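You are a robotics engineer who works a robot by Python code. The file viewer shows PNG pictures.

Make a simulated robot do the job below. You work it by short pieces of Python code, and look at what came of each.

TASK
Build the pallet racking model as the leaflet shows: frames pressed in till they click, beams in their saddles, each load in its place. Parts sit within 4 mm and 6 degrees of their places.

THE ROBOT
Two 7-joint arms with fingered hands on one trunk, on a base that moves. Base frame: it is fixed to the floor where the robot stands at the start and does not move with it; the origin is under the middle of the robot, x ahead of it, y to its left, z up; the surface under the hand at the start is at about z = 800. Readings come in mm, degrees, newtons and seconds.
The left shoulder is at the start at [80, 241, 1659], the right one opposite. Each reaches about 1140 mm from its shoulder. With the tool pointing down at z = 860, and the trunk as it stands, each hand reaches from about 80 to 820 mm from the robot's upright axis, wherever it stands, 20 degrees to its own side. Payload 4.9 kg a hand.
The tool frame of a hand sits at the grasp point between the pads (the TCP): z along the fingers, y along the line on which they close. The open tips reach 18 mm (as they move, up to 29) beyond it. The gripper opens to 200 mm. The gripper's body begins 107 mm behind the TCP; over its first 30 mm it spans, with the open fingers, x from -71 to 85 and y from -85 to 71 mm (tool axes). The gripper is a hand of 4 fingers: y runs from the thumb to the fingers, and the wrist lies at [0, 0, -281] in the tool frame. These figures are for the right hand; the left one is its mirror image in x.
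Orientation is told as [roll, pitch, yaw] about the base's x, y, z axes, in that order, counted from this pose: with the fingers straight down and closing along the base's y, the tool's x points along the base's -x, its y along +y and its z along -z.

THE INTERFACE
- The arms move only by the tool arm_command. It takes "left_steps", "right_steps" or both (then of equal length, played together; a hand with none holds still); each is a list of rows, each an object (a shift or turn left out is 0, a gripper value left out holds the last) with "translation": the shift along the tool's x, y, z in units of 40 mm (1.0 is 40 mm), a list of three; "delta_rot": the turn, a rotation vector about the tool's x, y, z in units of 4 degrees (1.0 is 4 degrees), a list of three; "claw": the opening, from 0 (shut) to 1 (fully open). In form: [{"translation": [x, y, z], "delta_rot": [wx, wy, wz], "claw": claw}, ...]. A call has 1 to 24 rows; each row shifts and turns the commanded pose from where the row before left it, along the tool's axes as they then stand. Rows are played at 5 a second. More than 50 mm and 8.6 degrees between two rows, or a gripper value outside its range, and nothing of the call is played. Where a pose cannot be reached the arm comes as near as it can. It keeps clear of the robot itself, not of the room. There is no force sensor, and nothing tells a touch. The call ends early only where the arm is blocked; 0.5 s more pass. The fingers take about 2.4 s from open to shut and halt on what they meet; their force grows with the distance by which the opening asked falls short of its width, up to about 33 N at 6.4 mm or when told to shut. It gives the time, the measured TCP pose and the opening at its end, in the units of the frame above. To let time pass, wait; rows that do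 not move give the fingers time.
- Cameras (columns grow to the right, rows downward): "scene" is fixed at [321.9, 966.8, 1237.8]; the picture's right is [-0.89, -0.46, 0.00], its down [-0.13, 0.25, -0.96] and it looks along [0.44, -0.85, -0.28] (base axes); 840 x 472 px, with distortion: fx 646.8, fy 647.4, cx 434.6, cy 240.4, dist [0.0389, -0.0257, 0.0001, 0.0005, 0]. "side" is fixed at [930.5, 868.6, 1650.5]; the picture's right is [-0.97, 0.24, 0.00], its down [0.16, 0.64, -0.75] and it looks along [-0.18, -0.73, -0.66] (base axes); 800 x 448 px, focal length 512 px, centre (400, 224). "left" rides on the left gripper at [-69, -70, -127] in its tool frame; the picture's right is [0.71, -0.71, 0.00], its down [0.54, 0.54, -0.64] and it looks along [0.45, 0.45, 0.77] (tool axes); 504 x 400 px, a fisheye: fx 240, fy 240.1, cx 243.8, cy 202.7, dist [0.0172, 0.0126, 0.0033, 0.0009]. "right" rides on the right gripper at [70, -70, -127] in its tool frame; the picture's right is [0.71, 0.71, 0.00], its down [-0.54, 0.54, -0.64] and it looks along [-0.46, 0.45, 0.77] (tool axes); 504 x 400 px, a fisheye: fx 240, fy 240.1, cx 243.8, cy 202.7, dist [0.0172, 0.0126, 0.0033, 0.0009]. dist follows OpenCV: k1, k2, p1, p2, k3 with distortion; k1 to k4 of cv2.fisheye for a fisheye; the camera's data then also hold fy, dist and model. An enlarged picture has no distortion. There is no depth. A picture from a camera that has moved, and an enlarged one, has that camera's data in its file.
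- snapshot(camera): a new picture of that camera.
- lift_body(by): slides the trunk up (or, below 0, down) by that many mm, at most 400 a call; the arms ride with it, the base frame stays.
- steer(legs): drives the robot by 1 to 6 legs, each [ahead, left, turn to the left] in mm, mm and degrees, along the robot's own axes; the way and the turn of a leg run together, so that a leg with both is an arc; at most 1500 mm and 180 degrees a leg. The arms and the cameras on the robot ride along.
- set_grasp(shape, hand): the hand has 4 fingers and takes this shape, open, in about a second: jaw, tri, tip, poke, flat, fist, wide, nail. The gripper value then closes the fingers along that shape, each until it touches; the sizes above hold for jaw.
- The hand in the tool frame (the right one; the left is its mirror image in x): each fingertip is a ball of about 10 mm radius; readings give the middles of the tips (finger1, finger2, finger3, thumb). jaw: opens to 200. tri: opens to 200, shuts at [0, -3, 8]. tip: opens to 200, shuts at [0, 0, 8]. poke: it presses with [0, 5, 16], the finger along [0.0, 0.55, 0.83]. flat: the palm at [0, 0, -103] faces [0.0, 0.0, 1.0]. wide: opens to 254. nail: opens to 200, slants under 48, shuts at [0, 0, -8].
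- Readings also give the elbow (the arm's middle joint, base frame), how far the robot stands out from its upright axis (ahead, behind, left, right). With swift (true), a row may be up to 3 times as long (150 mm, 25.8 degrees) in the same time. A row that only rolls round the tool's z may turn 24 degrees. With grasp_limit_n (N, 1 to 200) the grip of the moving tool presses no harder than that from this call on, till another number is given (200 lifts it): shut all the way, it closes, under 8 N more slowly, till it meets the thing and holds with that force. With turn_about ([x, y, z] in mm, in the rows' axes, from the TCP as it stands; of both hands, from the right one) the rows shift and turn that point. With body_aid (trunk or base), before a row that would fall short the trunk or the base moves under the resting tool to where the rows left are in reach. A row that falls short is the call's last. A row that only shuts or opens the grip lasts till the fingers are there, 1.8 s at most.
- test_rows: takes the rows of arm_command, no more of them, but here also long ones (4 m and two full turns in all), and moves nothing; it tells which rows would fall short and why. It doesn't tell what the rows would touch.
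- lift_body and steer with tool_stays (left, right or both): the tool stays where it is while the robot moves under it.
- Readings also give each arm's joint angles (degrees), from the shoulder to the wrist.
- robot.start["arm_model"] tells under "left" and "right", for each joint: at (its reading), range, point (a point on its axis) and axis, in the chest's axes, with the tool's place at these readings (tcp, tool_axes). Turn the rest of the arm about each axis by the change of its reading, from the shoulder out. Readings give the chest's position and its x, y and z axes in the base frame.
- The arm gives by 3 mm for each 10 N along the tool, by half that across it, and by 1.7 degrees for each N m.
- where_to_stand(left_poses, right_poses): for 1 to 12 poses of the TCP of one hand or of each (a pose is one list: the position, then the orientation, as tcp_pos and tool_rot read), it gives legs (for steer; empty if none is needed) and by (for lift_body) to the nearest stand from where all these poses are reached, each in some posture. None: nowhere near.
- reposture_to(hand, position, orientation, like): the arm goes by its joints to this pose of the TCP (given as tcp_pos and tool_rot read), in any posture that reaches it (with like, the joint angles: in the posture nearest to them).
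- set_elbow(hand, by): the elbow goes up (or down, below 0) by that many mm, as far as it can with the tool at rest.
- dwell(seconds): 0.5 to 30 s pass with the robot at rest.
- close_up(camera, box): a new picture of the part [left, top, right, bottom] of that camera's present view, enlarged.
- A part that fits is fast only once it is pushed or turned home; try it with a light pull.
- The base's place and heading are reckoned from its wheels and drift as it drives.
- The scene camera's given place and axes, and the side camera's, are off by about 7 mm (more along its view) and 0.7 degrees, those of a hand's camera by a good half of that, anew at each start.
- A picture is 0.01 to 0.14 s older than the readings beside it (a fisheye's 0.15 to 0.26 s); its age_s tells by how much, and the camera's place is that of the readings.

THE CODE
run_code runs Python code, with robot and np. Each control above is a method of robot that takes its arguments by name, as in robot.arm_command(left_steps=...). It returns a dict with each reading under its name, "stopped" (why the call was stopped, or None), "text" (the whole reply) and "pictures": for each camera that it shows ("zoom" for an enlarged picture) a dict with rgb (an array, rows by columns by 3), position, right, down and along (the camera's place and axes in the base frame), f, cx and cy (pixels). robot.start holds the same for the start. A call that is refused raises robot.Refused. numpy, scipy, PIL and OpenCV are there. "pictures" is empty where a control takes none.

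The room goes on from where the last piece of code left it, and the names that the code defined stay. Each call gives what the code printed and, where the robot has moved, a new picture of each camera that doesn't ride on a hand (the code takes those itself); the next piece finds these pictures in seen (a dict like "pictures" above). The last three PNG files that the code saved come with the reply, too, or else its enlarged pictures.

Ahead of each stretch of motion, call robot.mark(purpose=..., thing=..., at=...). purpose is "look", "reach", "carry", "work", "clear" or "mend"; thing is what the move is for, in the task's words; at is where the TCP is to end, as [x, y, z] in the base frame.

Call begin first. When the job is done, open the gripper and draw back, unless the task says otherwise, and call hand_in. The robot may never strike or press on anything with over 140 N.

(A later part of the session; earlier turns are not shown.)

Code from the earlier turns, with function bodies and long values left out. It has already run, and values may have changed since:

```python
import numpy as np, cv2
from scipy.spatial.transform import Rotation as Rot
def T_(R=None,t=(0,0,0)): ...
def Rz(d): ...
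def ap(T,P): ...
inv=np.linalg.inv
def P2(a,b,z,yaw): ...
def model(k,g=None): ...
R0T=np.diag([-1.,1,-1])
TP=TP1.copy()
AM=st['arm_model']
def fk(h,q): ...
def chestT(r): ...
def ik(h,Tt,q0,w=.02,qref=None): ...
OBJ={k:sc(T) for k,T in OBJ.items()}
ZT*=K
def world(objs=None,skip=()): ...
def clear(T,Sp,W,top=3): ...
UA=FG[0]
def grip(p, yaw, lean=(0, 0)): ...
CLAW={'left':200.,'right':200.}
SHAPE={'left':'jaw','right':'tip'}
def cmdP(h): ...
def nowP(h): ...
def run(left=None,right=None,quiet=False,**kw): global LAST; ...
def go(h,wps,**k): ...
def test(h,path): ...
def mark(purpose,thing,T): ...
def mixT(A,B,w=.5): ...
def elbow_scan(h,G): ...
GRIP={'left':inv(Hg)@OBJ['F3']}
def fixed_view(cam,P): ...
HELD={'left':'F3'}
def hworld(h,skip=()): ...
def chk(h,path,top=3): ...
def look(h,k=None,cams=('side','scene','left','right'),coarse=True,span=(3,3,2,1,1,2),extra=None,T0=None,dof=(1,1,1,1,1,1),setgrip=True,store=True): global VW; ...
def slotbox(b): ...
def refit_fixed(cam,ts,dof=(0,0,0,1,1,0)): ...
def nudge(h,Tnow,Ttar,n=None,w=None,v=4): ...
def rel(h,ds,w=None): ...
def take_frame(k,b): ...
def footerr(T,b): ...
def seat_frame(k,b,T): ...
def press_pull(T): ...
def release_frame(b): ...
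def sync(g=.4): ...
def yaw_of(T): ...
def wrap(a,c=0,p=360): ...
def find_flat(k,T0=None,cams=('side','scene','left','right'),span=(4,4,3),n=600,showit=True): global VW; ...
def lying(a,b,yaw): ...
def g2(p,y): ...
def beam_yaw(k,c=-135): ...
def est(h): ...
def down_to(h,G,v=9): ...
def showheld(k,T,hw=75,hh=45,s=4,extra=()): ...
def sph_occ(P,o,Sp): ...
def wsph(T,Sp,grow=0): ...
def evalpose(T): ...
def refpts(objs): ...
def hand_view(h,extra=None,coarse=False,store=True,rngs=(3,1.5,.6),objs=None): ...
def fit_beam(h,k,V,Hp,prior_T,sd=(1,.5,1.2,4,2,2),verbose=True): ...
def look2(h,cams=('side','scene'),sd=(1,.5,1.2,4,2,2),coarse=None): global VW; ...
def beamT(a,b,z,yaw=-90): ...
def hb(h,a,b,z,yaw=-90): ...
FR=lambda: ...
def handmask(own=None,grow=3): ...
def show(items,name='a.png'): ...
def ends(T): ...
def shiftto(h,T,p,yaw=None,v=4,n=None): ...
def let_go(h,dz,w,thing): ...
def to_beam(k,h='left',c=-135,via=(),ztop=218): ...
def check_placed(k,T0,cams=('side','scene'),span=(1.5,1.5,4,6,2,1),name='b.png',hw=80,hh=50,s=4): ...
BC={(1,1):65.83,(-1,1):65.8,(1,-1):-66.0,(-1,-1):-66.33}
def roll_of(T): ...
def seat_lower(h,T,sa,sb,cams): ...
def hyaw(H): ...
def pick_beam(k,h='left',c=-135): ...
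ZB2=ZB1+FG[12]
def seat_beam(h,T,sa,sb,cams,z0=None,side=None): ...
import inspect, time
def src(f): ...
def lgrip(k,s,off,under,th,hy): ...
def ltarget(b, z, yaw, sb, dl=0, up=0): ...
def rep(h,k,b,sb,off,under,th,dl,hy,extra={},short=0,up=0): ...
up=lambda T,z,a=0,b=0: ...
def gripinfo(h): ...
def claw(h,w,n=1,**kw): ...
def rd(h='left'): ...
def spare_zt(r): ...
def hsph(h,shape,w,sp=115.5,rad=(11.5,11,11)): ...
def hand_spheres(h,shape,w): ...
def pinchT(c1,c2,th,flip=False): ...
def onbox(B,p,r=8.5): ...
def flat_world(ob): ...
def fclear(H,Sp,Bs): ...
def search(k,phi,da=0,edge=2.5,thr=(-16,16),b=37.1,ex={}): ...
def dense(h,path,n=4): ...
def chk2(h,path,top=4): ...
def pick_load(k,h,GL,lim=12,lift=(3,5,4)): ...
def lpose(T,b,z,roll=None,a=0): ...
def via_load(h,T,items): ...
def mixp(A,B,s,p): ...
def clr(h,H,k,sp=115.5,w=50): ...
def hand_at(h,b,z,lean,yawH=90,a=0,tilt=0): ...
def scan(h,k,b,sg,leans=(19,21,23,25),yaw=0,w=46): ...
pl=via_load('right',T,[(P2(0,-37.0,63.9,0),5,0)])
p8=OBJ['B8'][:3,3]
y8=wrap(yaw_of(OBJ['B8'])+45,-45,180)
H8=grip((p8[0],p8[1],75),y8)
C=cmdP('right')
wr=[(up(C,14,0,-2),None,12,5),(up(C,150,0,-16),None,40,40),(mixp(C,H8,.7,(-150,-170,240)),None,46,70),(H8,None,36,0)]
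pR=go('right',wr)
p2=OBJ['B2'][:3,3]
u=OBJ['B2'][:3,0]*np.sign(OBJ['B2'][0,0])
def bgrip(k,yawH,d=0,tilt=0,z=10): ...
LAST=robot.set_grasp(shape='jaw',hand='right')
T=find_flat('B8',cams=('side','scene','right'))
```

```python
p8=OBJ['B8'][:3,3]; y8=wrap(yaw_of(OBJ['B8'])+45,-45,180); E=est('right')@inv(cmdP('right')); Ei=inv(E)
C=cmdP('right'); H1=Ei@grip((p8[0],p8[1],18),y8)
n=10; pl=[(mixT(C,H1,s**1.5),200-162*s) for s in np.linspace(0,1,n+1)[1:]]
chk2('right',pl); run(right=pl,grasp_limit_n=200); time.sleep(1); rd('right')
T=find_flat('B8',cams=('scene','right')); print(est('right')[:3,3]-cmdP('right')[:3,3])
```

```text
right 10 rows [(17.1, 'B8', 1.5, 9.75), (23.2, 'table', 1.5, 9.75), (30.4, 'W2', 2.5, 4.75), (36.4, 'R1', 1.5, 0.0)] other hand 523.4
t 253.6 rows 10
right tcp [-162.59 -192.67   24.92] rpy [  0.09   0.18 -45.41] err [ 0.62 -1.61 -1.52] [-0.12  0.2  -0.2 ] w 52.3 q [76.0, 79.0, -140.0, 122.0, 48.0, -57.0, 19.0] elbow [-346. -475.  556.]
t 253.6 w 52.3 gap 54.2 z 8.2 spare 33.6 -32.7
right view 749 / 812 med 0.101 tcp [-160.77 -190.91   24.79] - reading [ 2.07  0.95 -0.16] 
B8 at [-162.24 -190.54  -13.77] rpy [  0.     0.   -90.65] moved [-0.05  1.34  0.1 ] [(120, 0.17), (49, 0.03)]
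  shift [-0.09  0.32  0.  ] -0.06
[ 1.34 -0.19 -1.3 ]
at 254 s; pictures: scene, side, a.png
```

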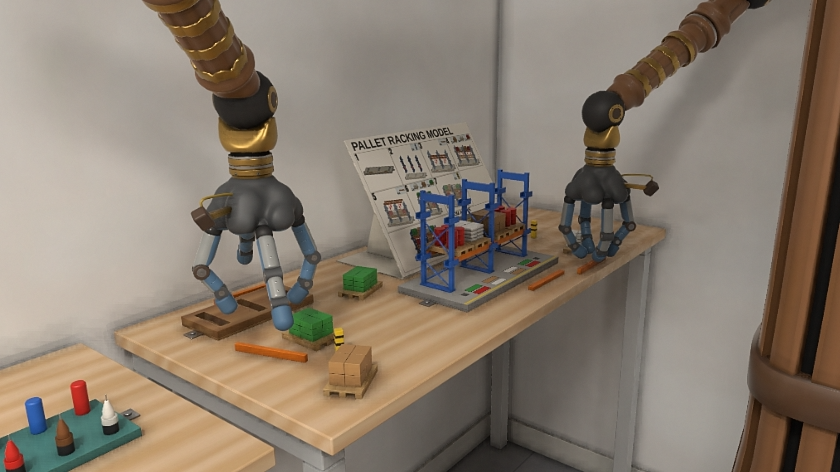

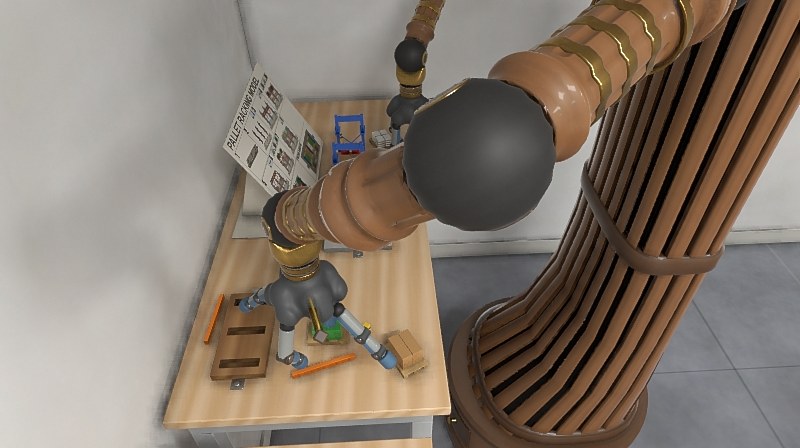

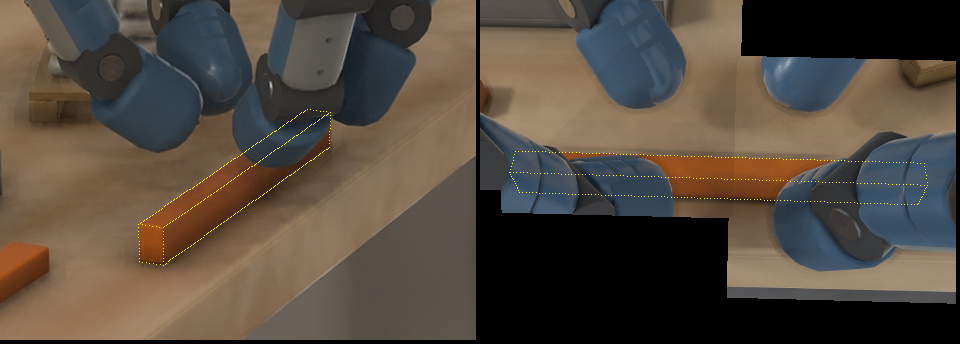

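```python
def pick_beam2(k,h,G,n=5,lim=8):
    E0=est(h); C0_=cmdP(h); pl=down_to(h,G); pl+=[(pl[-1][0],0)]*n
    run(**{h:pl},grasp_limit_n=lim,quiet=True); print('w',LAST[h+'_grip_width'],LAST[h+'_fingertips'])
    Hn=cmdP(h)@inv(C0_)@E0; GRIP[h]=inv(Hn)@OBJ[k]; HELD[h]=k; print(GRIP[h][:3,3])
p8=OBJ['B8'][:3,3]; pick_beam2('B8','right',grip((p8[0],p8[1],ZT+10),y8))
h='right'; b=BC[(1,-1)]; C=cmdP(h); mark('carry','beam',hb(h,UA,b,ZB2))
wps=[(up(C,25),None,20,12),(up(C,150,20,30),None,46,70),(hb(h,-20,b,222),None,46,50),(hb(h,UA+22,b,205),None,36,22),(hb(h,UA+21,b,ZB2+20),None,22,0)]
pl=go(h,wps); chk2(h,pl,6); test(h,pl)
```

```text
w 16.9 [[17.3, -1.7, 7.3], [0.4, 16.9, 7.6], [-17.9, 0.5, 6.8], [0.5, -17.7, 8.1]]
[ 0.   -0.   18.01]
right 14 rows [(4.0, 'held-table', 0.0), (5.2, 'table', 0.5, 0.0), (13.3, 'held-F2', 13.75), (13.5, 'held-F3', 13.5), (24.0, 'F3', 2.5, 7.0), (27.4, 'F2', 0.0, 13.75)] other hand 411.5
every row is in reach
right fingertips at the last pose, as now bent (base frame): [[850.0, -232.0, 976.0], [874.0, -236.0, 976.0], [870.0, -260.0, 976.0], [846.0, -255.0, 975.0]]
at 257 s; pictures: scene, side
```

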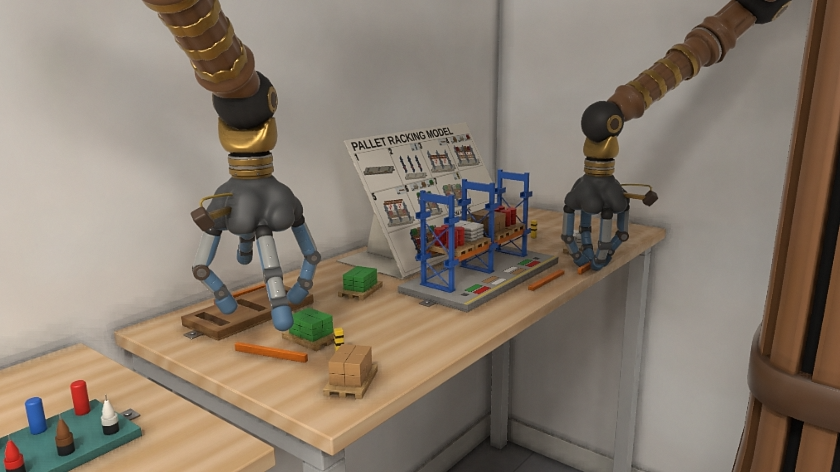

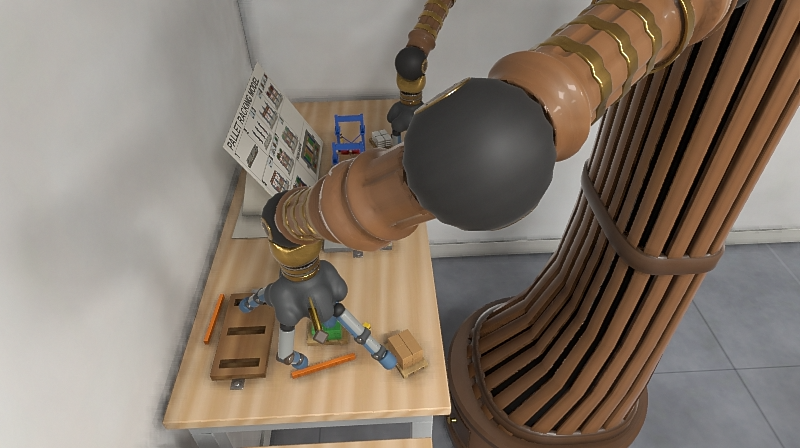

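```python
run(right=pl); time.sleep(1); sync()
T=look2('right',cams=('scene','side'),sd=(1.5,.7,1.2,4,2,2),coarse=(2,2,2,3,1,1)); ends(T); showheld('B8',T,hw=80,hh=50,s=4)
```

```text
t 259.9 rows 14
right tcp [ 54.39 -66.69 169.12] rpy [ -0.21  -0.32 -45.31] err [ 0.93 -0.69 -1.09] [ 0.21 -0.32  0.37] w 15.9 q [53.0, 81.0, -112.0, 109.0, 73.0, -72.0, 16.0] elbow [-176. -386.  591.]
right view 1373 / 1477 med 0.092 tcp [ 55.3  -66.07 168.71] - reading [ 1.79  0.5  -0.08] 
B8 at [ 54.57 -64.67 150.76] rpy [  4.76  -0.35 -89.6 ] vs prior [-0.44 -0.    0.23  2.61 -0.18  0.19] [('right', 11, 0.2), (None, 54, 0.05), (None, 127, 0.09)]
  ends [ 54.14  -4.17 150.38] [  54.99 -125.17  151.13] mid b -64.67 roll 4.8
at 260 s; pictures: scene, side, a.png
```

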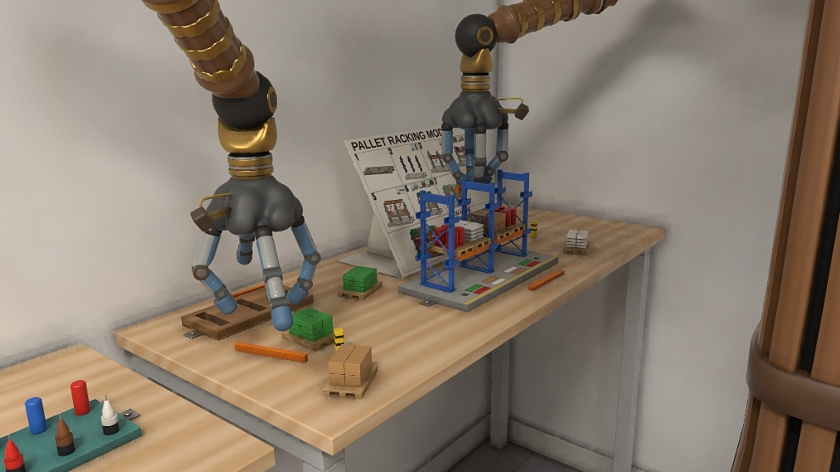

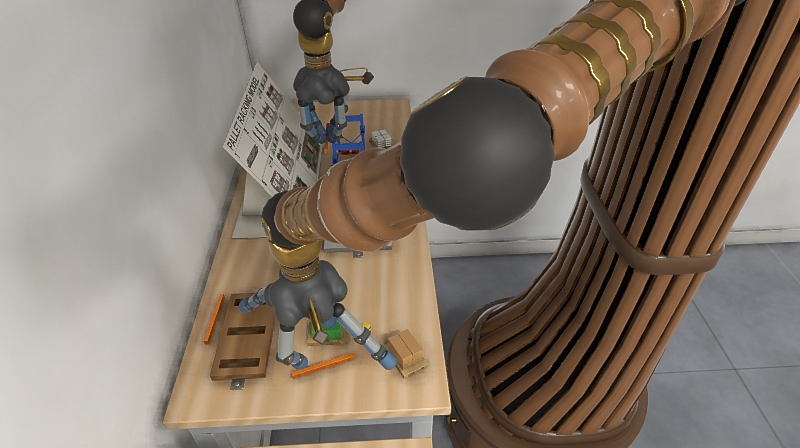

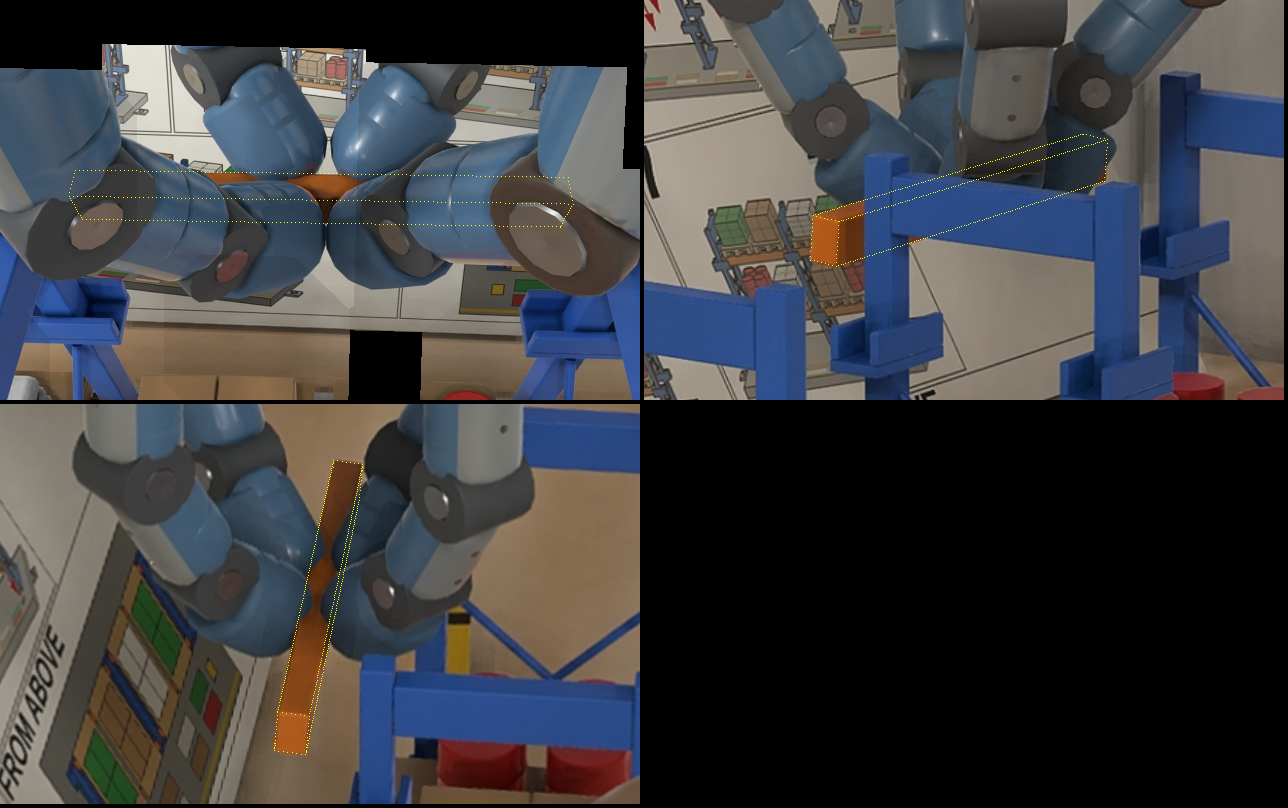

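```python
T=seat_beam('right',T,1,-1,('scene','side'),z0=ZB2)
```

```text
right view 1352 / 1441 med 0.098 tcp [ 45.81 -67.37 161.82] - reading [ 2.38 -0.22 -0.69] 
B8 at [ 44.23 -65.8  143.88] rpy [  2.74   0.25 -89.65] vs prior [ 0.02 -0.21 -0.04  0.05 -0.05 -0.07] [('right', 12, 0.07), (None, 19, 0.26), (None, 44, 0.34)]
  ends [ 43.85  -5.3  144.15] [  44.6  -126.29  143.61] mid b -65.8 roll 2.7
right view 1318 / 1370 med 0.09 tcp [ 35.2  -67.27 159.66] - reading [3.03 0.48 0.44] 
B8 at [ 33.62 -65.69 141.72] rpy [  2.71   0.24 -90.16] vs prior [-0. -0. -0.  0.  0. -0.] [('right', 12, 0.05)]
  ends [ 33.79  -5.19 141.97] [  33.45 -126.19  141.46] mid b -65.69 roll 2.7
right view 1296 / 1360 med 0.088 tcp [ 32.94 -67.52 158.48] - reading [ 1.62  0.9  -0.57] 
B8 at [ 31.33 -65.94 140.54] rpy [  2.63   0.24 -90.14] vs prior [ 0. -0. -0.  0. -0.  0.] [('right', 13, 0.05)]
  ends [ 31.48  -5.44 140.78] [  31.19 -126.44  140.29] mid b -65.94 roll 2.6
t 263.7 rows 4
right tcp [ 32.05 -67.45 155.41] rpy [ -1.11   1.98 -45.71] err [1.08 0.38 3.23] [-0.41  0.17 -0.  ] w 15.9 q [54.0, 79.0, -114.0, 110.0, 73.0, -73.0, 16.0] elbow [-187. -390.  577.]
right view 1313 / 1373 med 0.092 tcp [ 33.31 -67.76 154.11] - reading [ 1.78 -0.52 -0.95] 
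B8 at [ 31.74 -65.61 136.92] rpy [  2.73   3.7  -89.85] vs prior [-0.01  0.05  0.73  0.02  3.31  0.11] [('right', 17, 0.11), (None, 73, 0.09), (None, 31, 0.69)]
  ends [ 31.59  -5.24 140.83] [  31.9  -125.98  133.01] mid b -65.61 roll 2.7
at 264 s; pictures: scene, side, a.png
```

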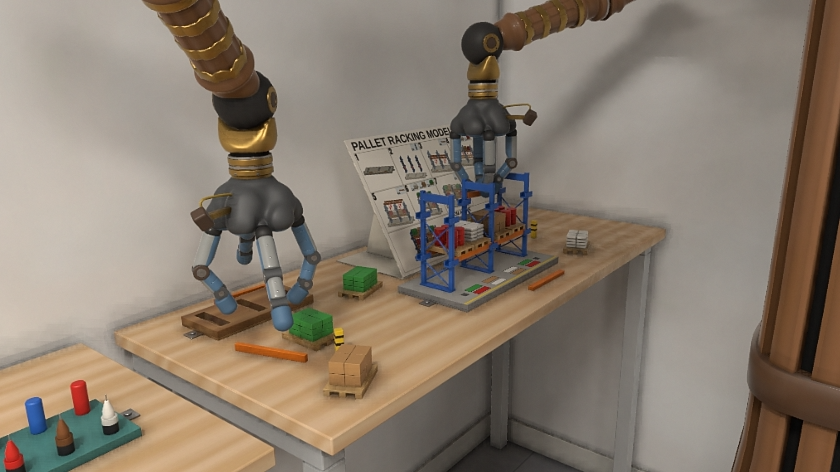

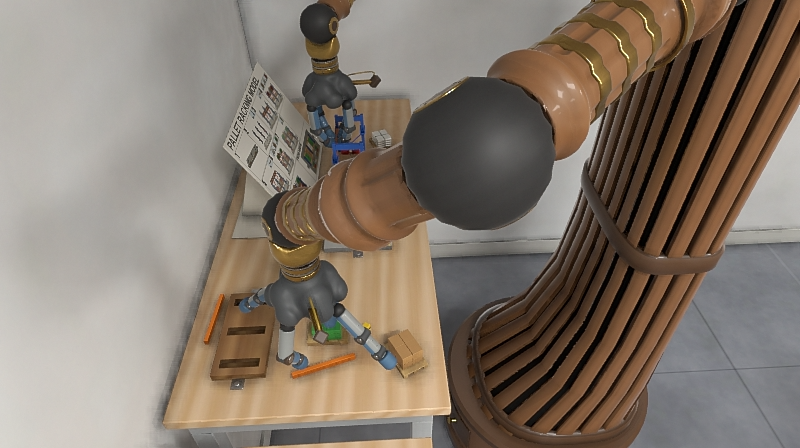

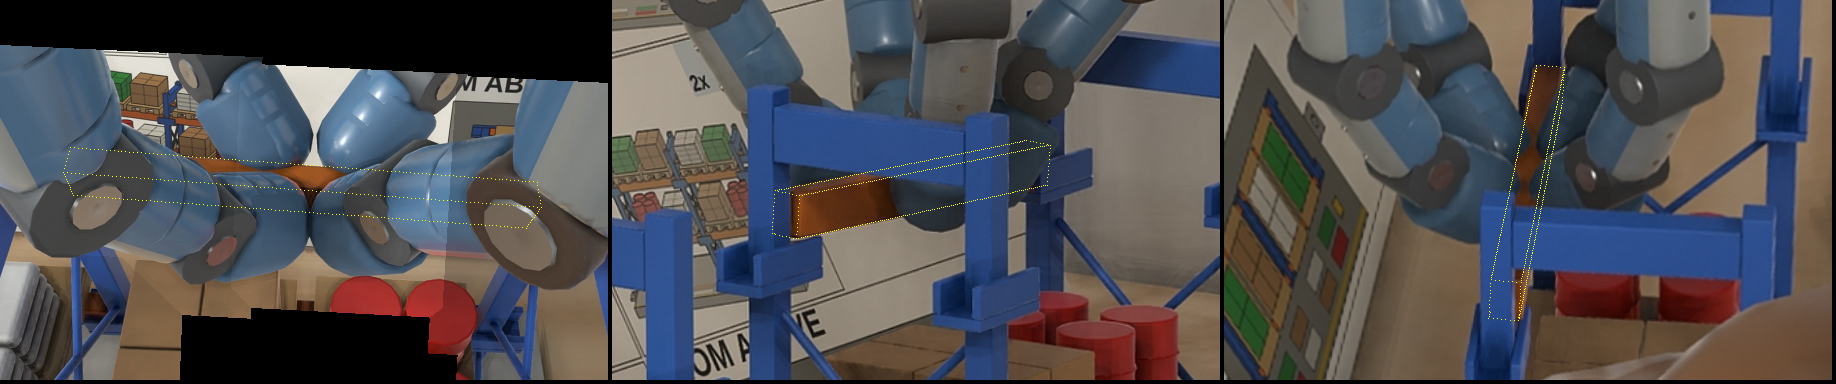

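```python
mark('mend','beam',hb('right',UA,b,ZB2))
C=cmdP('right'); pv=np.array([32,-126,135.]); M=T_(t=(.4,0,0))@T_(t=pv)@T_(Rz(-.45))@T_(t=-pv)
run(right=[(up(C,2),0),(up(M@C,3.5),0),(up(M@C,3),0)]); time.sleep(1)
T=look2('right',cams=('scene','side'),sd=(.3,.5,1.5,2,2,.5)); ends(T); showheld('B8',T,hw=80,hh=50,s=3.8)
```

```text
t 264.8 rows 3
right tcp [ 32.3  -67.2  155.91] rpy [ -1.31   2.08 -45.71] err [0.48 0.62 0.73] [-0.2   0.26 -0.46] w 16.8 q [54.0, 79.0, -114.0, 110.0, 73.0, -73.0, 16.0] elbow [-187. -390.  577.]
right view 1306 / 1359 med 0.093 tcp [ 33.56 -67.49 154.49] - reading [ 2.13 -0.31 -0.46] 
B8 at [ 32.25 -65.32 136.9 ] rpy [  2.88   3.75 -89.41] vs prior [ 0.01  0.23 -0.42  0.17  0.13  0.46] [('right', 20, 0.34), (None, 73, 0.1), (None, 31, 0.07)]
  ends [ 31.63  -4.95 140.86] [  32.88 -125.69  132.94] mid b -65.32 roll 2.9
at 265 s; pictures: scene, side, a.png
```

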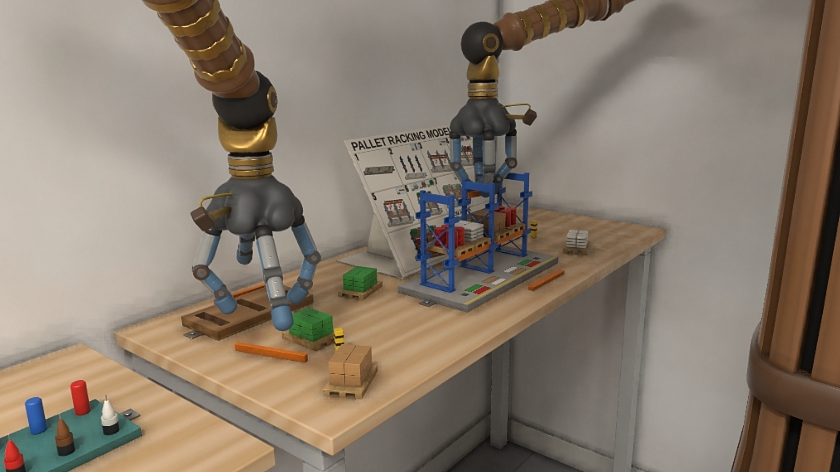

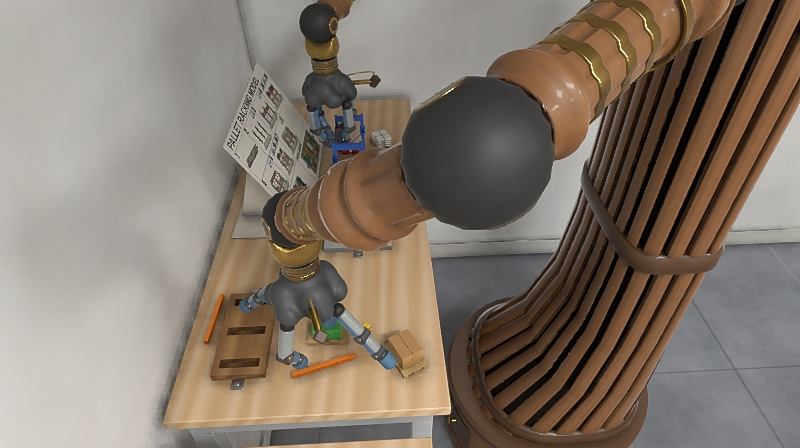

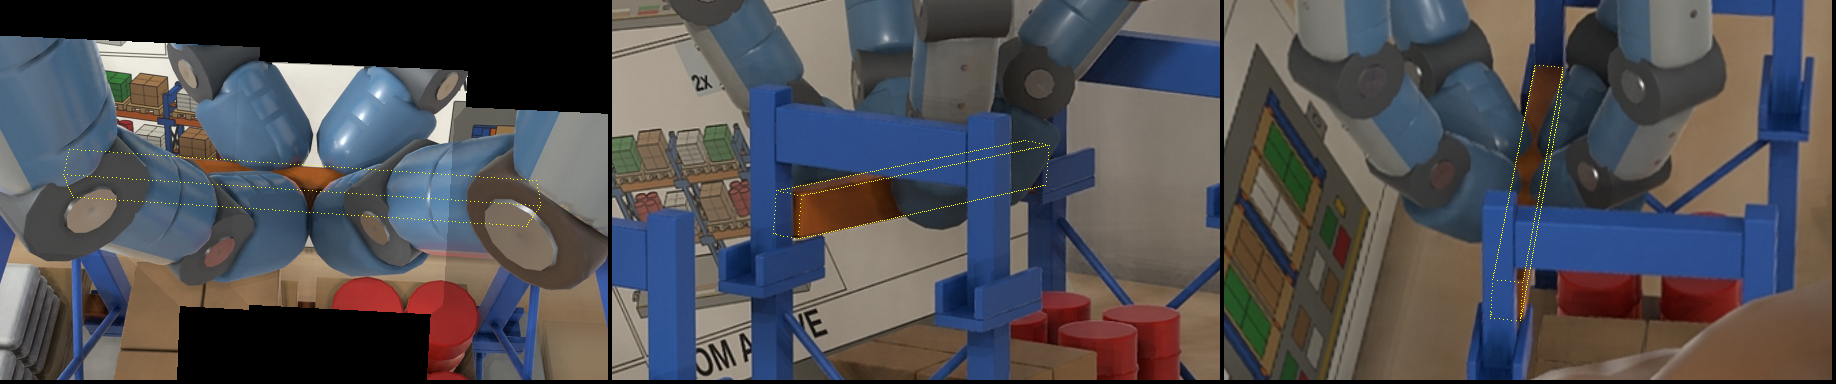

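```python
P=np.array([[a,b_,z] for a in(15,50) for b_ in(-30,15) for z in(125,160)],float)
V1=fixed_view('scene',P); V2=fixed_view('side',P)
show([(V1,(32,-8,142),26,22,11,[(T,model('B8')),(OBJ['F2'],model('F2'))]),(V2,(32,-8,142),26,22,11,[(T,model('B8')),(OBJ['F2'],model('F2'))]),(V1,(32,-8,142),26,22,11,[]),(V2,(32,-8,142),26,22,11,[])])
```

```text
at 265 s; pictures: a.png
```

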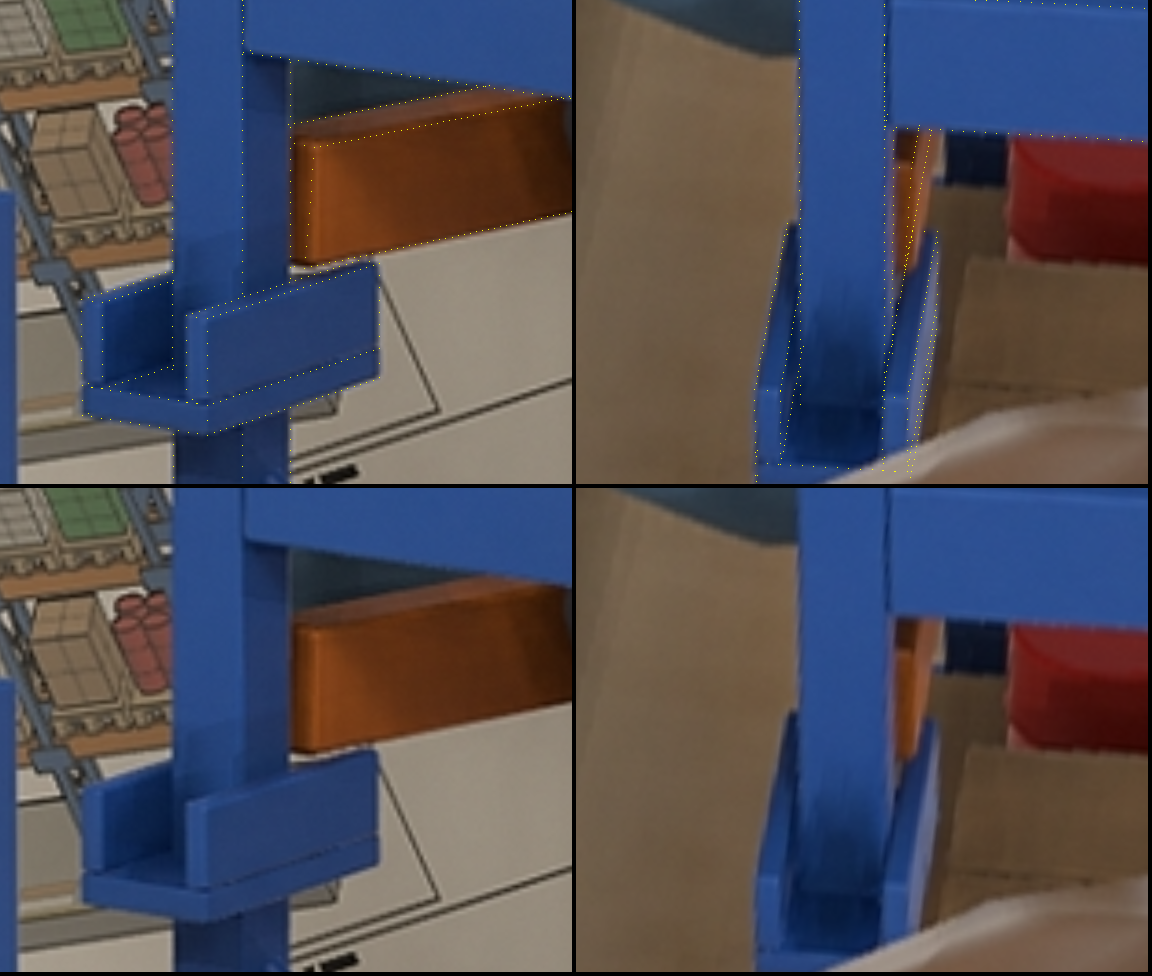

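```python
C=cmdP('right'); M=T_(t=(0,0,0))@T_(t=pv)@T_(Rz(-.65))@T_(t=-pv)
run(right=[(up(C,1.5),0),(up(M@C,2.5),0),(up(M@C,2.5),0)]); time.sleep(1)
T=look2('right',cams=('scene','side'),sd=(.3,.5,1.5,2,2,.5)); ends(T)
def endview(T,k,p,fr):
    P=np.array([[p[0]+a,p[1]+b_,p[2]+z] for a in(-18,18) for b_ in(-22,22) for z in(-17,18)],float)
    return [(fixed_view(c,P),p,26,22,10,[(T,model(k))]) for c in('scene','side')]
show(endview(T,'B8',(32,-8,142),'F2')+endview(T,'B8',(32,-124,142),'F3'))
```

```text
t 265.9 rows 3
right tcp [ 31.94 -67.98 157.11] rpy [ -1.41   1.58 -46.61] err [-0.54 -0.15 -0.57] [-0.11 -0.23 -0.19] w 16.2 q [54.0, 79.0, -113.0, 110.0, 73.0, -73.0, 17.0] elbow [-187. -390.  577.]
right view 1291 / 1361 med 0.095 tcp [ 34.7  -67.15 155.99] - reading [ 2.28  0.16 -0.57] 
B8 at [ 34.03 -65.13 138.96] rpy [  2.47   3.08 -89.59] vs prior [-0.    0.68  0.55 -0.63 -0.34  0.67] [('right', 15, 0.25), (None, 37, 0.23), (None, 26, 0.22)]
  ends [ 33.6   -4.72 142.22] [  34.47 -125.55  135.71] mid b -65.13 roll 2.5
at 266 s; pictures: scene, side, a.png
```

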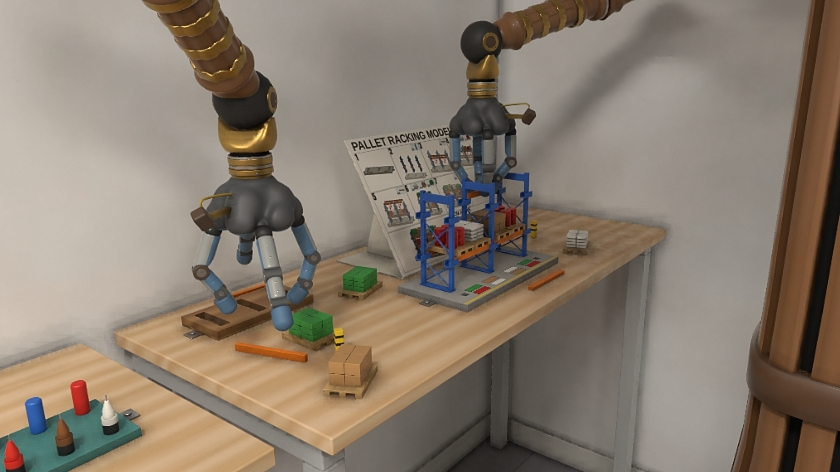

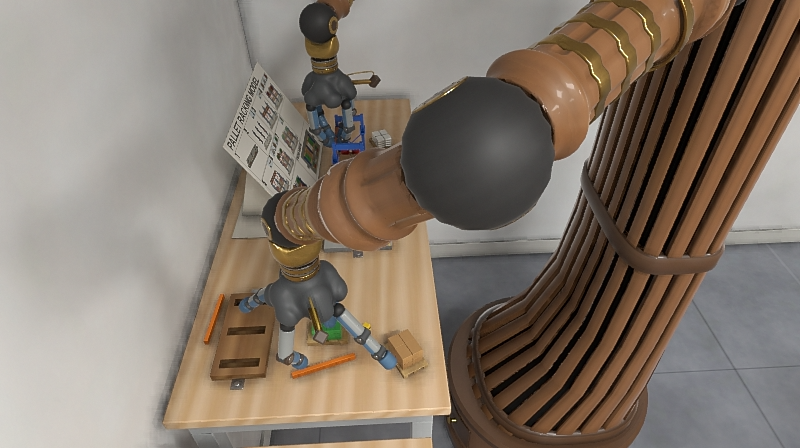

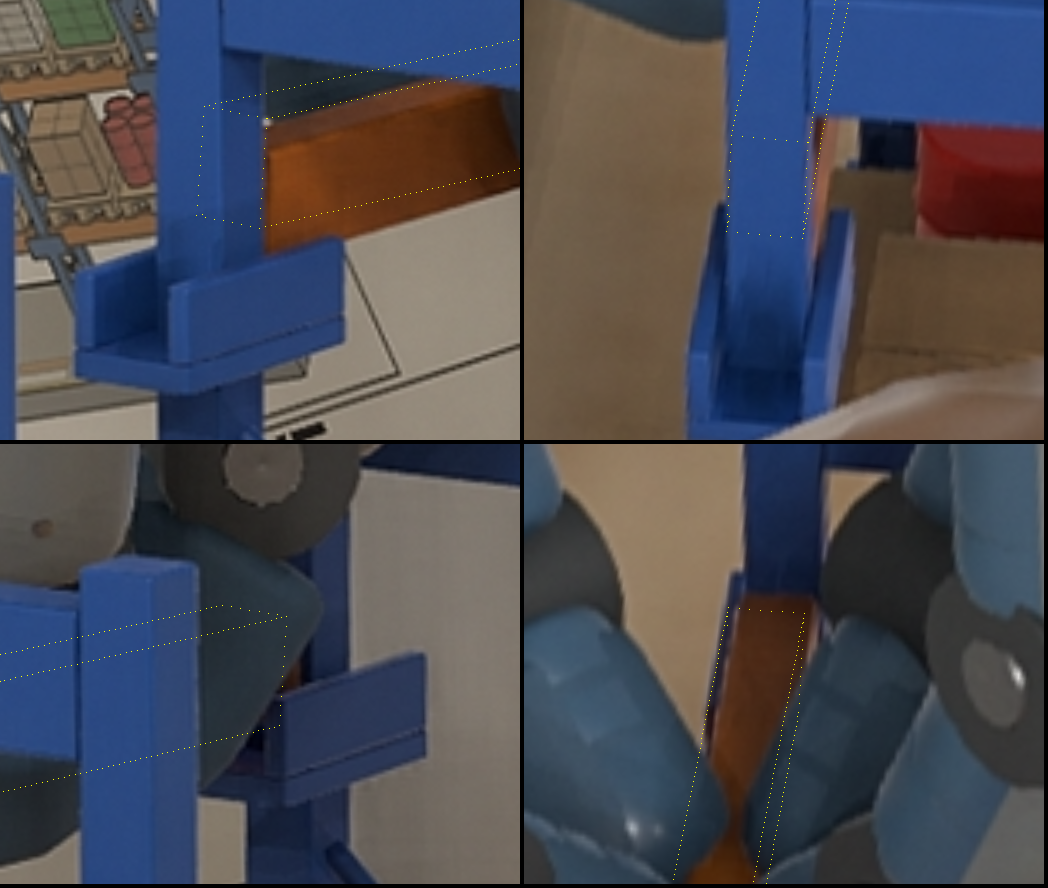

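```python
mark('carry','beam',hb('right',UA,b,ZB2))
run(right=rel('right',[(-.3,0,-2),(-.1,0,-2),(0,0,-1.3)])); time.sleep(1)
Ts=P2(UA,b,ZB2+.4,-90)
hand_view('right'); show(endview(Ts,'B8',(32,-8,140),'F2')+endview(Ts,'B8',(32,-124,140),'F3'))
```

```text
t 267.1 rows 3
right tcp [ 31.97 -67.57 152.01] rpy [ -1.41   1.58 -46.61] err [-0.11  0.26 -0.37] [-0.11 -0.23 -0.19] w 16.2 q [54.0, 80.0, -114.0, 110.0, 73.0, -72.0, 18.0] elbow [-184. -389.  579.]
right view 1276 / 1332 med 0.089 tcp [ 33.96 -67.74 151.68] - reading [ 1.59 -0.51 -0.8 ]
at 267 s; pictures: scene, side, a.png
```

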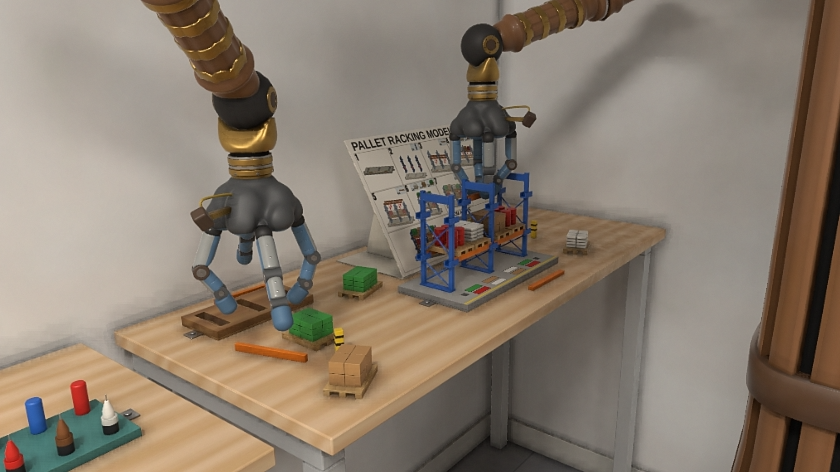

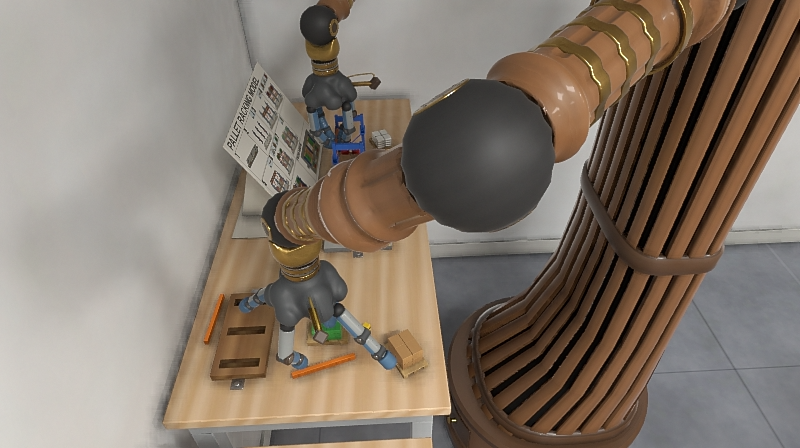

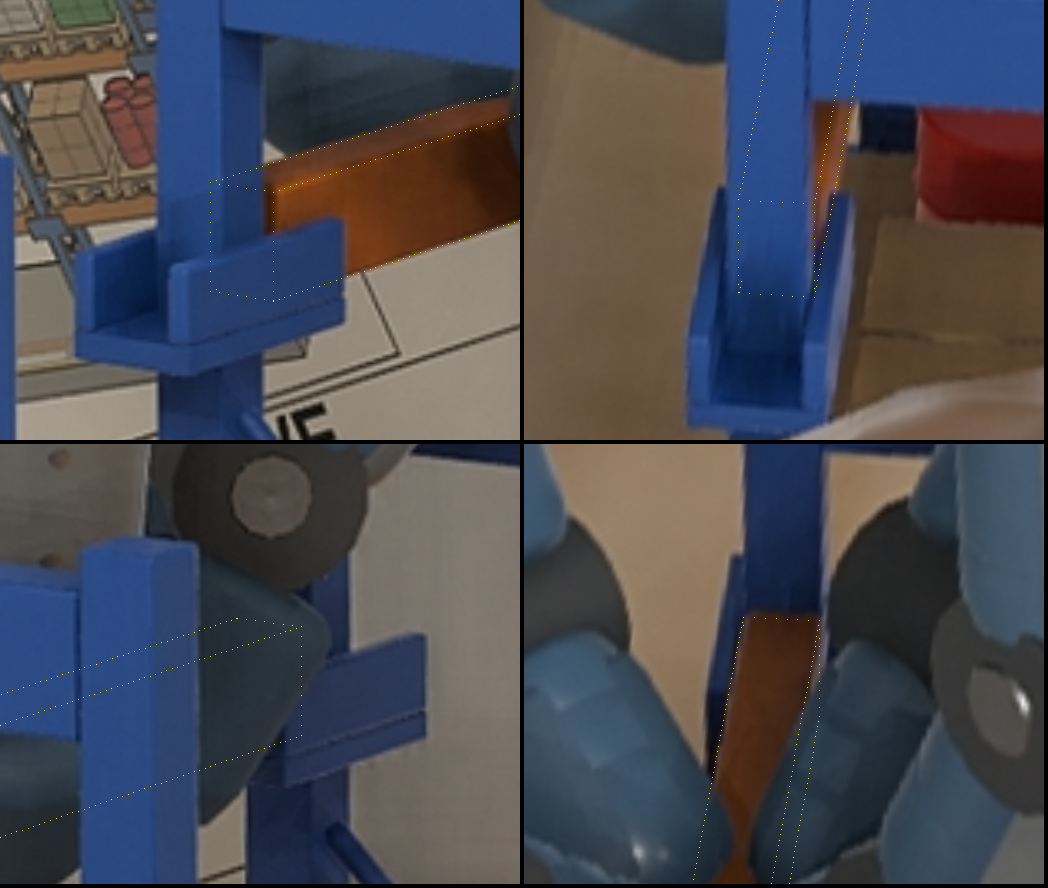

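```python
OBJ['B8']=P2(UA,b,ZB2+.4,-90)
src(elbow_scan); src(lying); print(OBJ['B7'], AM['right']['range'])
def sim_path(h,path,q0=None):
    q=np.array(LAST[h+'_joint angles'] if q0 is None else q0,float); Ch=chestT(LAST); out=[]
    for T,w in path:
        q,e=ik(h,inv(Ch)@TP@T,q); out.append((q.copy(),e))
    return out
print(fk('right',LAST['right_joint angles'])[1:])
```

```text
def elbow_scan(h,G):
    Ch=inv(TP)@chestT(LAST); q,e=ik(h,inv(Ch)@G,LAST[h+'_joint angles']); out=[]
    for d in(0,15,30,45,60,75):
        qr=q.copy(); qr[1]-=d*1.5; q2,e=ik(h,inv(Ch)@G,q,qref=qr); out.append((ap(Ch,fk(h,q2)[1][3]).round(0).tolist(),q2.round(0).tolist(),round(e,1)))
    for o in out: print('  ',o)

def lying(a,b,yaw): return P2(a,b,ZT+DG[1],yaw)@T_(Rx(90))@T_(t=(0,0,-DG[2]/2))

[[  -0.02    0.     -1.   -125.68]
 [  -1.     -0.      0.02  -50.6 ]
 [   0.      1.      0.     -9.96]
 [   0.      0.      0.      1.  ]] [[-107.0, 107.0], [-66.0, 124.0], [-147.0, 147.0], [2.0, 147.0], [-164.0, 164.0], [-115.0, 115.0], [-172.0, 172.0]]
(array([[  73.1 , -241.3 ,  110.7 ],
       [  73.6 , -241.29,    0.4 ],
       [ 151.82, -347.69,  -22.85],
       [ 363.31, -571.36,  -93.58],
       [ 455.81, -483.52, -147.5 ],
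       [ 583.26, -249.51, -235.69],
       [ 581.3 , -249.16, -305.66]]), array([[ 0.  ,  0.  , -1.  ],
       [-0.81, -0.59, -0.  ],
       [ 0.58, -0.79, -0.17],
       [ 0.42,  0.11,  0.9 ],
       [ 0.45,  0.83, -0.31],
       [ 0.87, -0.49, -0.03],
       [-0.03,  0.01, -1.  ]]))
at 267 s; pictures: none, as the robot has not moved
```

```python
Ch=inv(TP)@chestT(LAST)
def posture(h,Ts,q0):
    q=np.array(q0,float)
    for T in Ts: q,e=ik(h,inv(Ch)@T,q)
    J=ap(Ch,fk(h,q)[1]); return q,e,J[3].round(0),J[5].round(0)
def tiltH(p,yaw,t):  # body toward the front by t degrees
    return grip(p,yaw,(0,-t))
for h,bb in(('right',-66),('right',66),('left',-66),('left',66)):
    for yaw in(-45,135,45,-135):
        q0={'right':[76,79,-140,122,48,-57,wrap(19-(yaw+45))],'left':[20,80,-130,115,50,-65,wrap(30+(yaw+135))]}[h]
        q,e,el,wr_=posture(h,[grip((-131,-50,0),yaw)],q0)
        Ts=[tiltH((-131+88*s,-50+(bb+50)*s,140*s),yaw,90*s) for s in np.linspace(0,1,10)]
        q2,e2,el2,wr2=posture(h,Ts,q); print(h,bb,yaw,'pick',q.round(0).tolist(),round(e,1),'place',q2.round(0).tolist(),round(e2,1),el2,wr2)
print(tiltH((0,0,0),-45,90)[:3,2])
```

```text
right -66 -45 pick [62.0, 67.0, -134.0, 118.0, 46.0, -68.0, 30.0] 0.0 place [105.0, 56.0, -145.0, 122.0, -51.0, -28.0, 47.0] 94.0 [-540. -407.  396.] [-251. -150.  247.]
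right -66 135 pick [62.0, 67.0, -134.0, 118.0, 46.0, -68.0, -150.0] 0.0 place [105.0, 56.0, -145.0, 122.0, -51.0, -28.0, -133.0] 94.0 [-540. -407.  396.] [-251. -150.  247.]
right -66 45 pick [62.0, 67.0, -134.0, 118.0, 46.0, -68.0, -60.0] 0.0 place [105.0, 56.0, -145.0, 122.0, -51.0, -28.0, -43.0] 94.0 [-540. -407.  396.] [-251. -150.  247.]
right -66 -135 pick [62.0, 67.0, -134.0, 118.0, 46.0, -68.0, 120.0] 0.0 place [105.0, 56.0, -145.0, 122.0, -51.0, -28.0, 137.0] 94.0 [-540. -407.  396.] [-251. -150.  247.]
right 66 -45 pick [62.0, 67.0, -134.0, 118.0, 46.0, -68.0, 30.0] 0.0 place [40.0, 44.0, -145.0, 107.0, -53.0, -113.0, 68.0] 42.0 [-236. -229.  330.] [-311.  139.  153.]
right 66 135 pick [62.0, 67.0, -134.0, 118.0, 46.0, -68.0, -150.0] 0.0 place [40.0, 44.0, -145.0, 107.0, -53.0, -113.0, -112.0] 42.0 [-236. -228.  330.] [-311.  139.  153.]
right 66 45 pick [62.0, 67.0, -134.0, 118.0, 46.0, -68.0, -60.0] 0.0 place [40.0, 44.0, -145.0, 107.0, -53.0, -113.0, -22.0] 42.0 [-236. -228.  330.] [-311.  139.  153.]
right 66 -135 pick [62.0, 67.0, -134.0, 118.0, 46.0, -68.0, 120.0] 0.0 place [40.0, 44.0, -145.0, 107.0, -53.0, -113.0, 158.0] 42.0 [-236. -229.  330.] [-311.  139.  153.]
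left -66 -45 pick [-8.0, 63.0, -111.0, 83.0, 64.0, -68.0, 147.0] 0.0 place [-22.0, 45.0, -112.0, 74.0, -31.0, -113.0, 164.0] 0.0 [-203.  270.  347.] [-332.  -66.  140.]
left -66 135 pick [-8.0, 63.0, -111.0, 83.0, 64.0, -68.0, -33.0] 0.0 place [-45.0, 70.0, -145.0, 75.0, 29.0, -113.0, 21.0] 2.6 [-199.  114.  491.] [-331.  -67.  143.]
left -66 45 pick [-8.0, 63.0, -111.0, 83.0, 64.0, -68.0, -123.0] 0.0 place [-45.0, 70.0, -145.0, 75.0, 29.0, -113.0, -69.0] 2.6 [-199.  114.  491.] [-331.  -68.  143.]
left -66 -135 pick [-8.0, 63.0, -111.0, 83.0, 64.0, -68.0, 57.0] 0.0 place [-45.0, 70.0, -145.0, 75.0, 29.0, -113.0, 111.0] 2.6 [-199.  114.  491.] [-331.  -67.  143.]
left 66 -45 pick [-8.0, 63.0, -111.0, 83.0, 64.0, -68.0, 147.0] 0.0 place [6.0, 41.0, -126.0, 92.0, -46.0, -113.0, 158.0] 0.0 [-197.  415.  319.] [-332.   66.  140.]
left 66 135 pick [-8.0, 63.0, -111.0, 83.0, 64.0, -68.0, -33.0] 0.0 place [-26.0, 75.0, -145.0, 99.0, 23.0, -113.0, 23.0] 45.6 [-104.  213.  522.] [-310.   49.  202.]
left 66 45 pick [-8.0, 63.0, -111.0, 83.0, 64.0, -68.0, -123.0] 0.0 place [-26.0, 75.0, -145.0, 99.0, 23.0, -113.0, -67.0] 45.6 [-104.  212.  522.] [-310.   49.  202.]
left 66 -135 pick [-8.0, 63.0, -111.0, 83.0, 64.0, -68.0, 57.0] 0.0 place [-26.0, 75.0, -145.0, 99.0, 23.0, -113.0, 113.0] 45.6 [-104.  213.  522.] [-310.   49.  202.]
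[ 1.  0. -0.]
at 267 s; pictures: none, as the robot has not moved
```

```python
def pose6(T):
    B=TP@T; return B[:3,3].tolist()+Rot.from_matrix(B[:3,:3]@R0T).as_euler('xyz',degrees=True).tolist()
print(pose6(nowP('right')),LAST['right_tcp_pos'],LAST['right_tool_rot'])
for h,bb in(('right',-66),('right',66),('left',-66),('left',66)):
    for yaw in(-45,135):
        ps=[pose6(grip((-131,-50,-5),yaw)),pose6(tiltH((-34,bb,138),yaw,89.5)),pose6(tiltH((-60,bb,160),yaw,89.5))]
        r=robot.where_to_stand(**{h+'_poses':ps}); print(h,bb,yaw,r['text'].replace('\n',' | '))
def best_posture(h,T,Ch,n=40,seed=0):
    rs=np.random.RandomState(seed); rg=np.array(AM[h]['range']); out=[]
    for i in range(n):
        q0=rg[:,0]+(rg[:,1]-rg[:,0])*rs.uniform(.1,.9,7); q0[2]=rs.uniform(-140,-80); q0[1]=rs.uniform(20,100); q,e=ik(h,inv(Ch)@T,q0,w=.005)
        if e<.5: out.append((np.minimum(q-rg[:,0],rg[:,1]-q)[:6].min(),q,ap(Ch,fk(h,q)[1][3])))
    out.sort(key=lambda o:-o[0]); return [(round(m),q.round(0).tolist(),el.round(0).tolist()) for m,q,el in out[:2]]
for back,low in((0,0),(0,200),(150,0),(150,150),(250,150)):
    C2=T_(t=(-back,0,-low))@Ch
    for h,bb in(('right',-66),('right',66),('left',-66),('left',66)): print(back,low,h,bb,best_posture(h,tiltH((-34,bb,138),-45,90),C2,n=12)[:1])
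```

```text
[838.3, -241.89999999999998, 965.1, -1.400000000000002, 1.5999999999999894, -57.3] [838.3, -241.9, 965.1] [-1.4, 1.6, -57.3]
right -66 -45 legs: [] | by: 0.0
right -66 135 legs: [] | by: 0.0
right 66 -45 legs: [] | by: 0.0
right 66 135 legs: [] | by: 0.0
left -66 -45 legs: [] | by: -100.0
left -66 135 legs: [] | by: -100.0
left 66 -45 legs: [] | by: 0.0
left 66 135 legs: [] | by: 0.0
0 0 right -66 [(28, [19.0, -38.0, -6.0, 111.0, -44.0, 21.0, -7.0], [-697.0, 21.0, 294.0])]
0 0 right 66 [(24, [32.0, -42.0, -25.0, 109.0, -36.0, 21.0, -28.0], [-696.0, 96.0, 317.0])]
0 0 left -66 [(42, [51.0, -24.0, -96.0, 73.0, 56.0, 52.0, -29.0], [-556.0, 253.0, 266.0])]
0 0 left 66 [(24, [41.0, -42.0, -54.0, 92.0, 7.0, 29.0, 6.0], [-663.0, 212.0, 325.0])]
0 200 right -66 [(6, [51.0, -48.0, -20.0, 141.0, -110.0, 39.0, 52.0], [-654.0, 184.0, 144.0])]
0 200 right 66 [(9, [16.0, -43.0, -28.0, 138.0, -39.0, -8.0, -24.0], [-736.0, 32.0, 122.0])]
0 200 left -66 [(37, [44.0, -29.0, -95.0, 101.0, 73.0, 46.0, -62.0], [-600.0, 238.0, 84.0])]
0 200 left 66 [(26, [42.0, 16.0, -121.0, 119.0, -73.0, -85.0, 115.0], [-370.0, 466.0, 38.0])]
150 0 right -66 [(46, [24.0, -20.0, -15.0, 101.0, -53.0, 12.0, 2.0], [-721.0, -6.0, 239.0])]
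150 0 right 66 [(40, [46.0, -26.0, -42.0, 98.0, -36.0, 12.0, -27.0], [-720.0, 80.0, 258.0])]
150 0 left -66 [(46, [-32.0, 21.0, -41.0, 61.0, 99.0, 69.0, -32.0], [-477.0, 297.0, 267.0])]
150 0 left 66 [(49, [58.0, -14.0, -91.0, 81.0, 63.0, 36.0, -30.0], [-646.0, 305.0, 240.0])]
150 150 right -66 [(25, [69.0, -33.0, -42.0, 122.0, -121.0, 34.0, 56.0], [-675.0, 153.0, 132.0])]
150 150 right 66 [(27, [28.0, -22.0, -37.0, 120.0, -34.0, -12.0, -25.0], [-734.0, 27.0, 98.0])]
150 150 left -66 [(43, [-22.0, 21.0, -50.0, 85.0, 109.0, 72.0, -54.0], [-463.0, 324.0, 115.0])]
150 150 left 66 [(45, [53.0, -17.0, -88.0, 102.0, 91.0, 34.0, -66.0], [-666.0, 295.0, 95.0])]
250 150 right -66 [(36, [28.0, -7.0, -25.0, 111.0, 14.0, -15.0, -62.0], [-732.0, -37.0, 75.0])]
250 150 right 66 [(38, [-58.0, -5.0, 38.0, 109.0, 126.0, 26.0, -170.0], [-705.0, -82.0, 75.0])]
250 150 left -66 [(52, [-25.0, 27.0, -40.0, 74.0, 110.0, 63.0, -51.0], [-521.0, 298.0, 141.0])]
250 150 left 66 [(52, [4.0, 17.0, -57.0, 92.0, 112.0, 55.0, -58.0], [-571.0, 397.0, 101.0])]
at 267 s; pictures: scene, side
```

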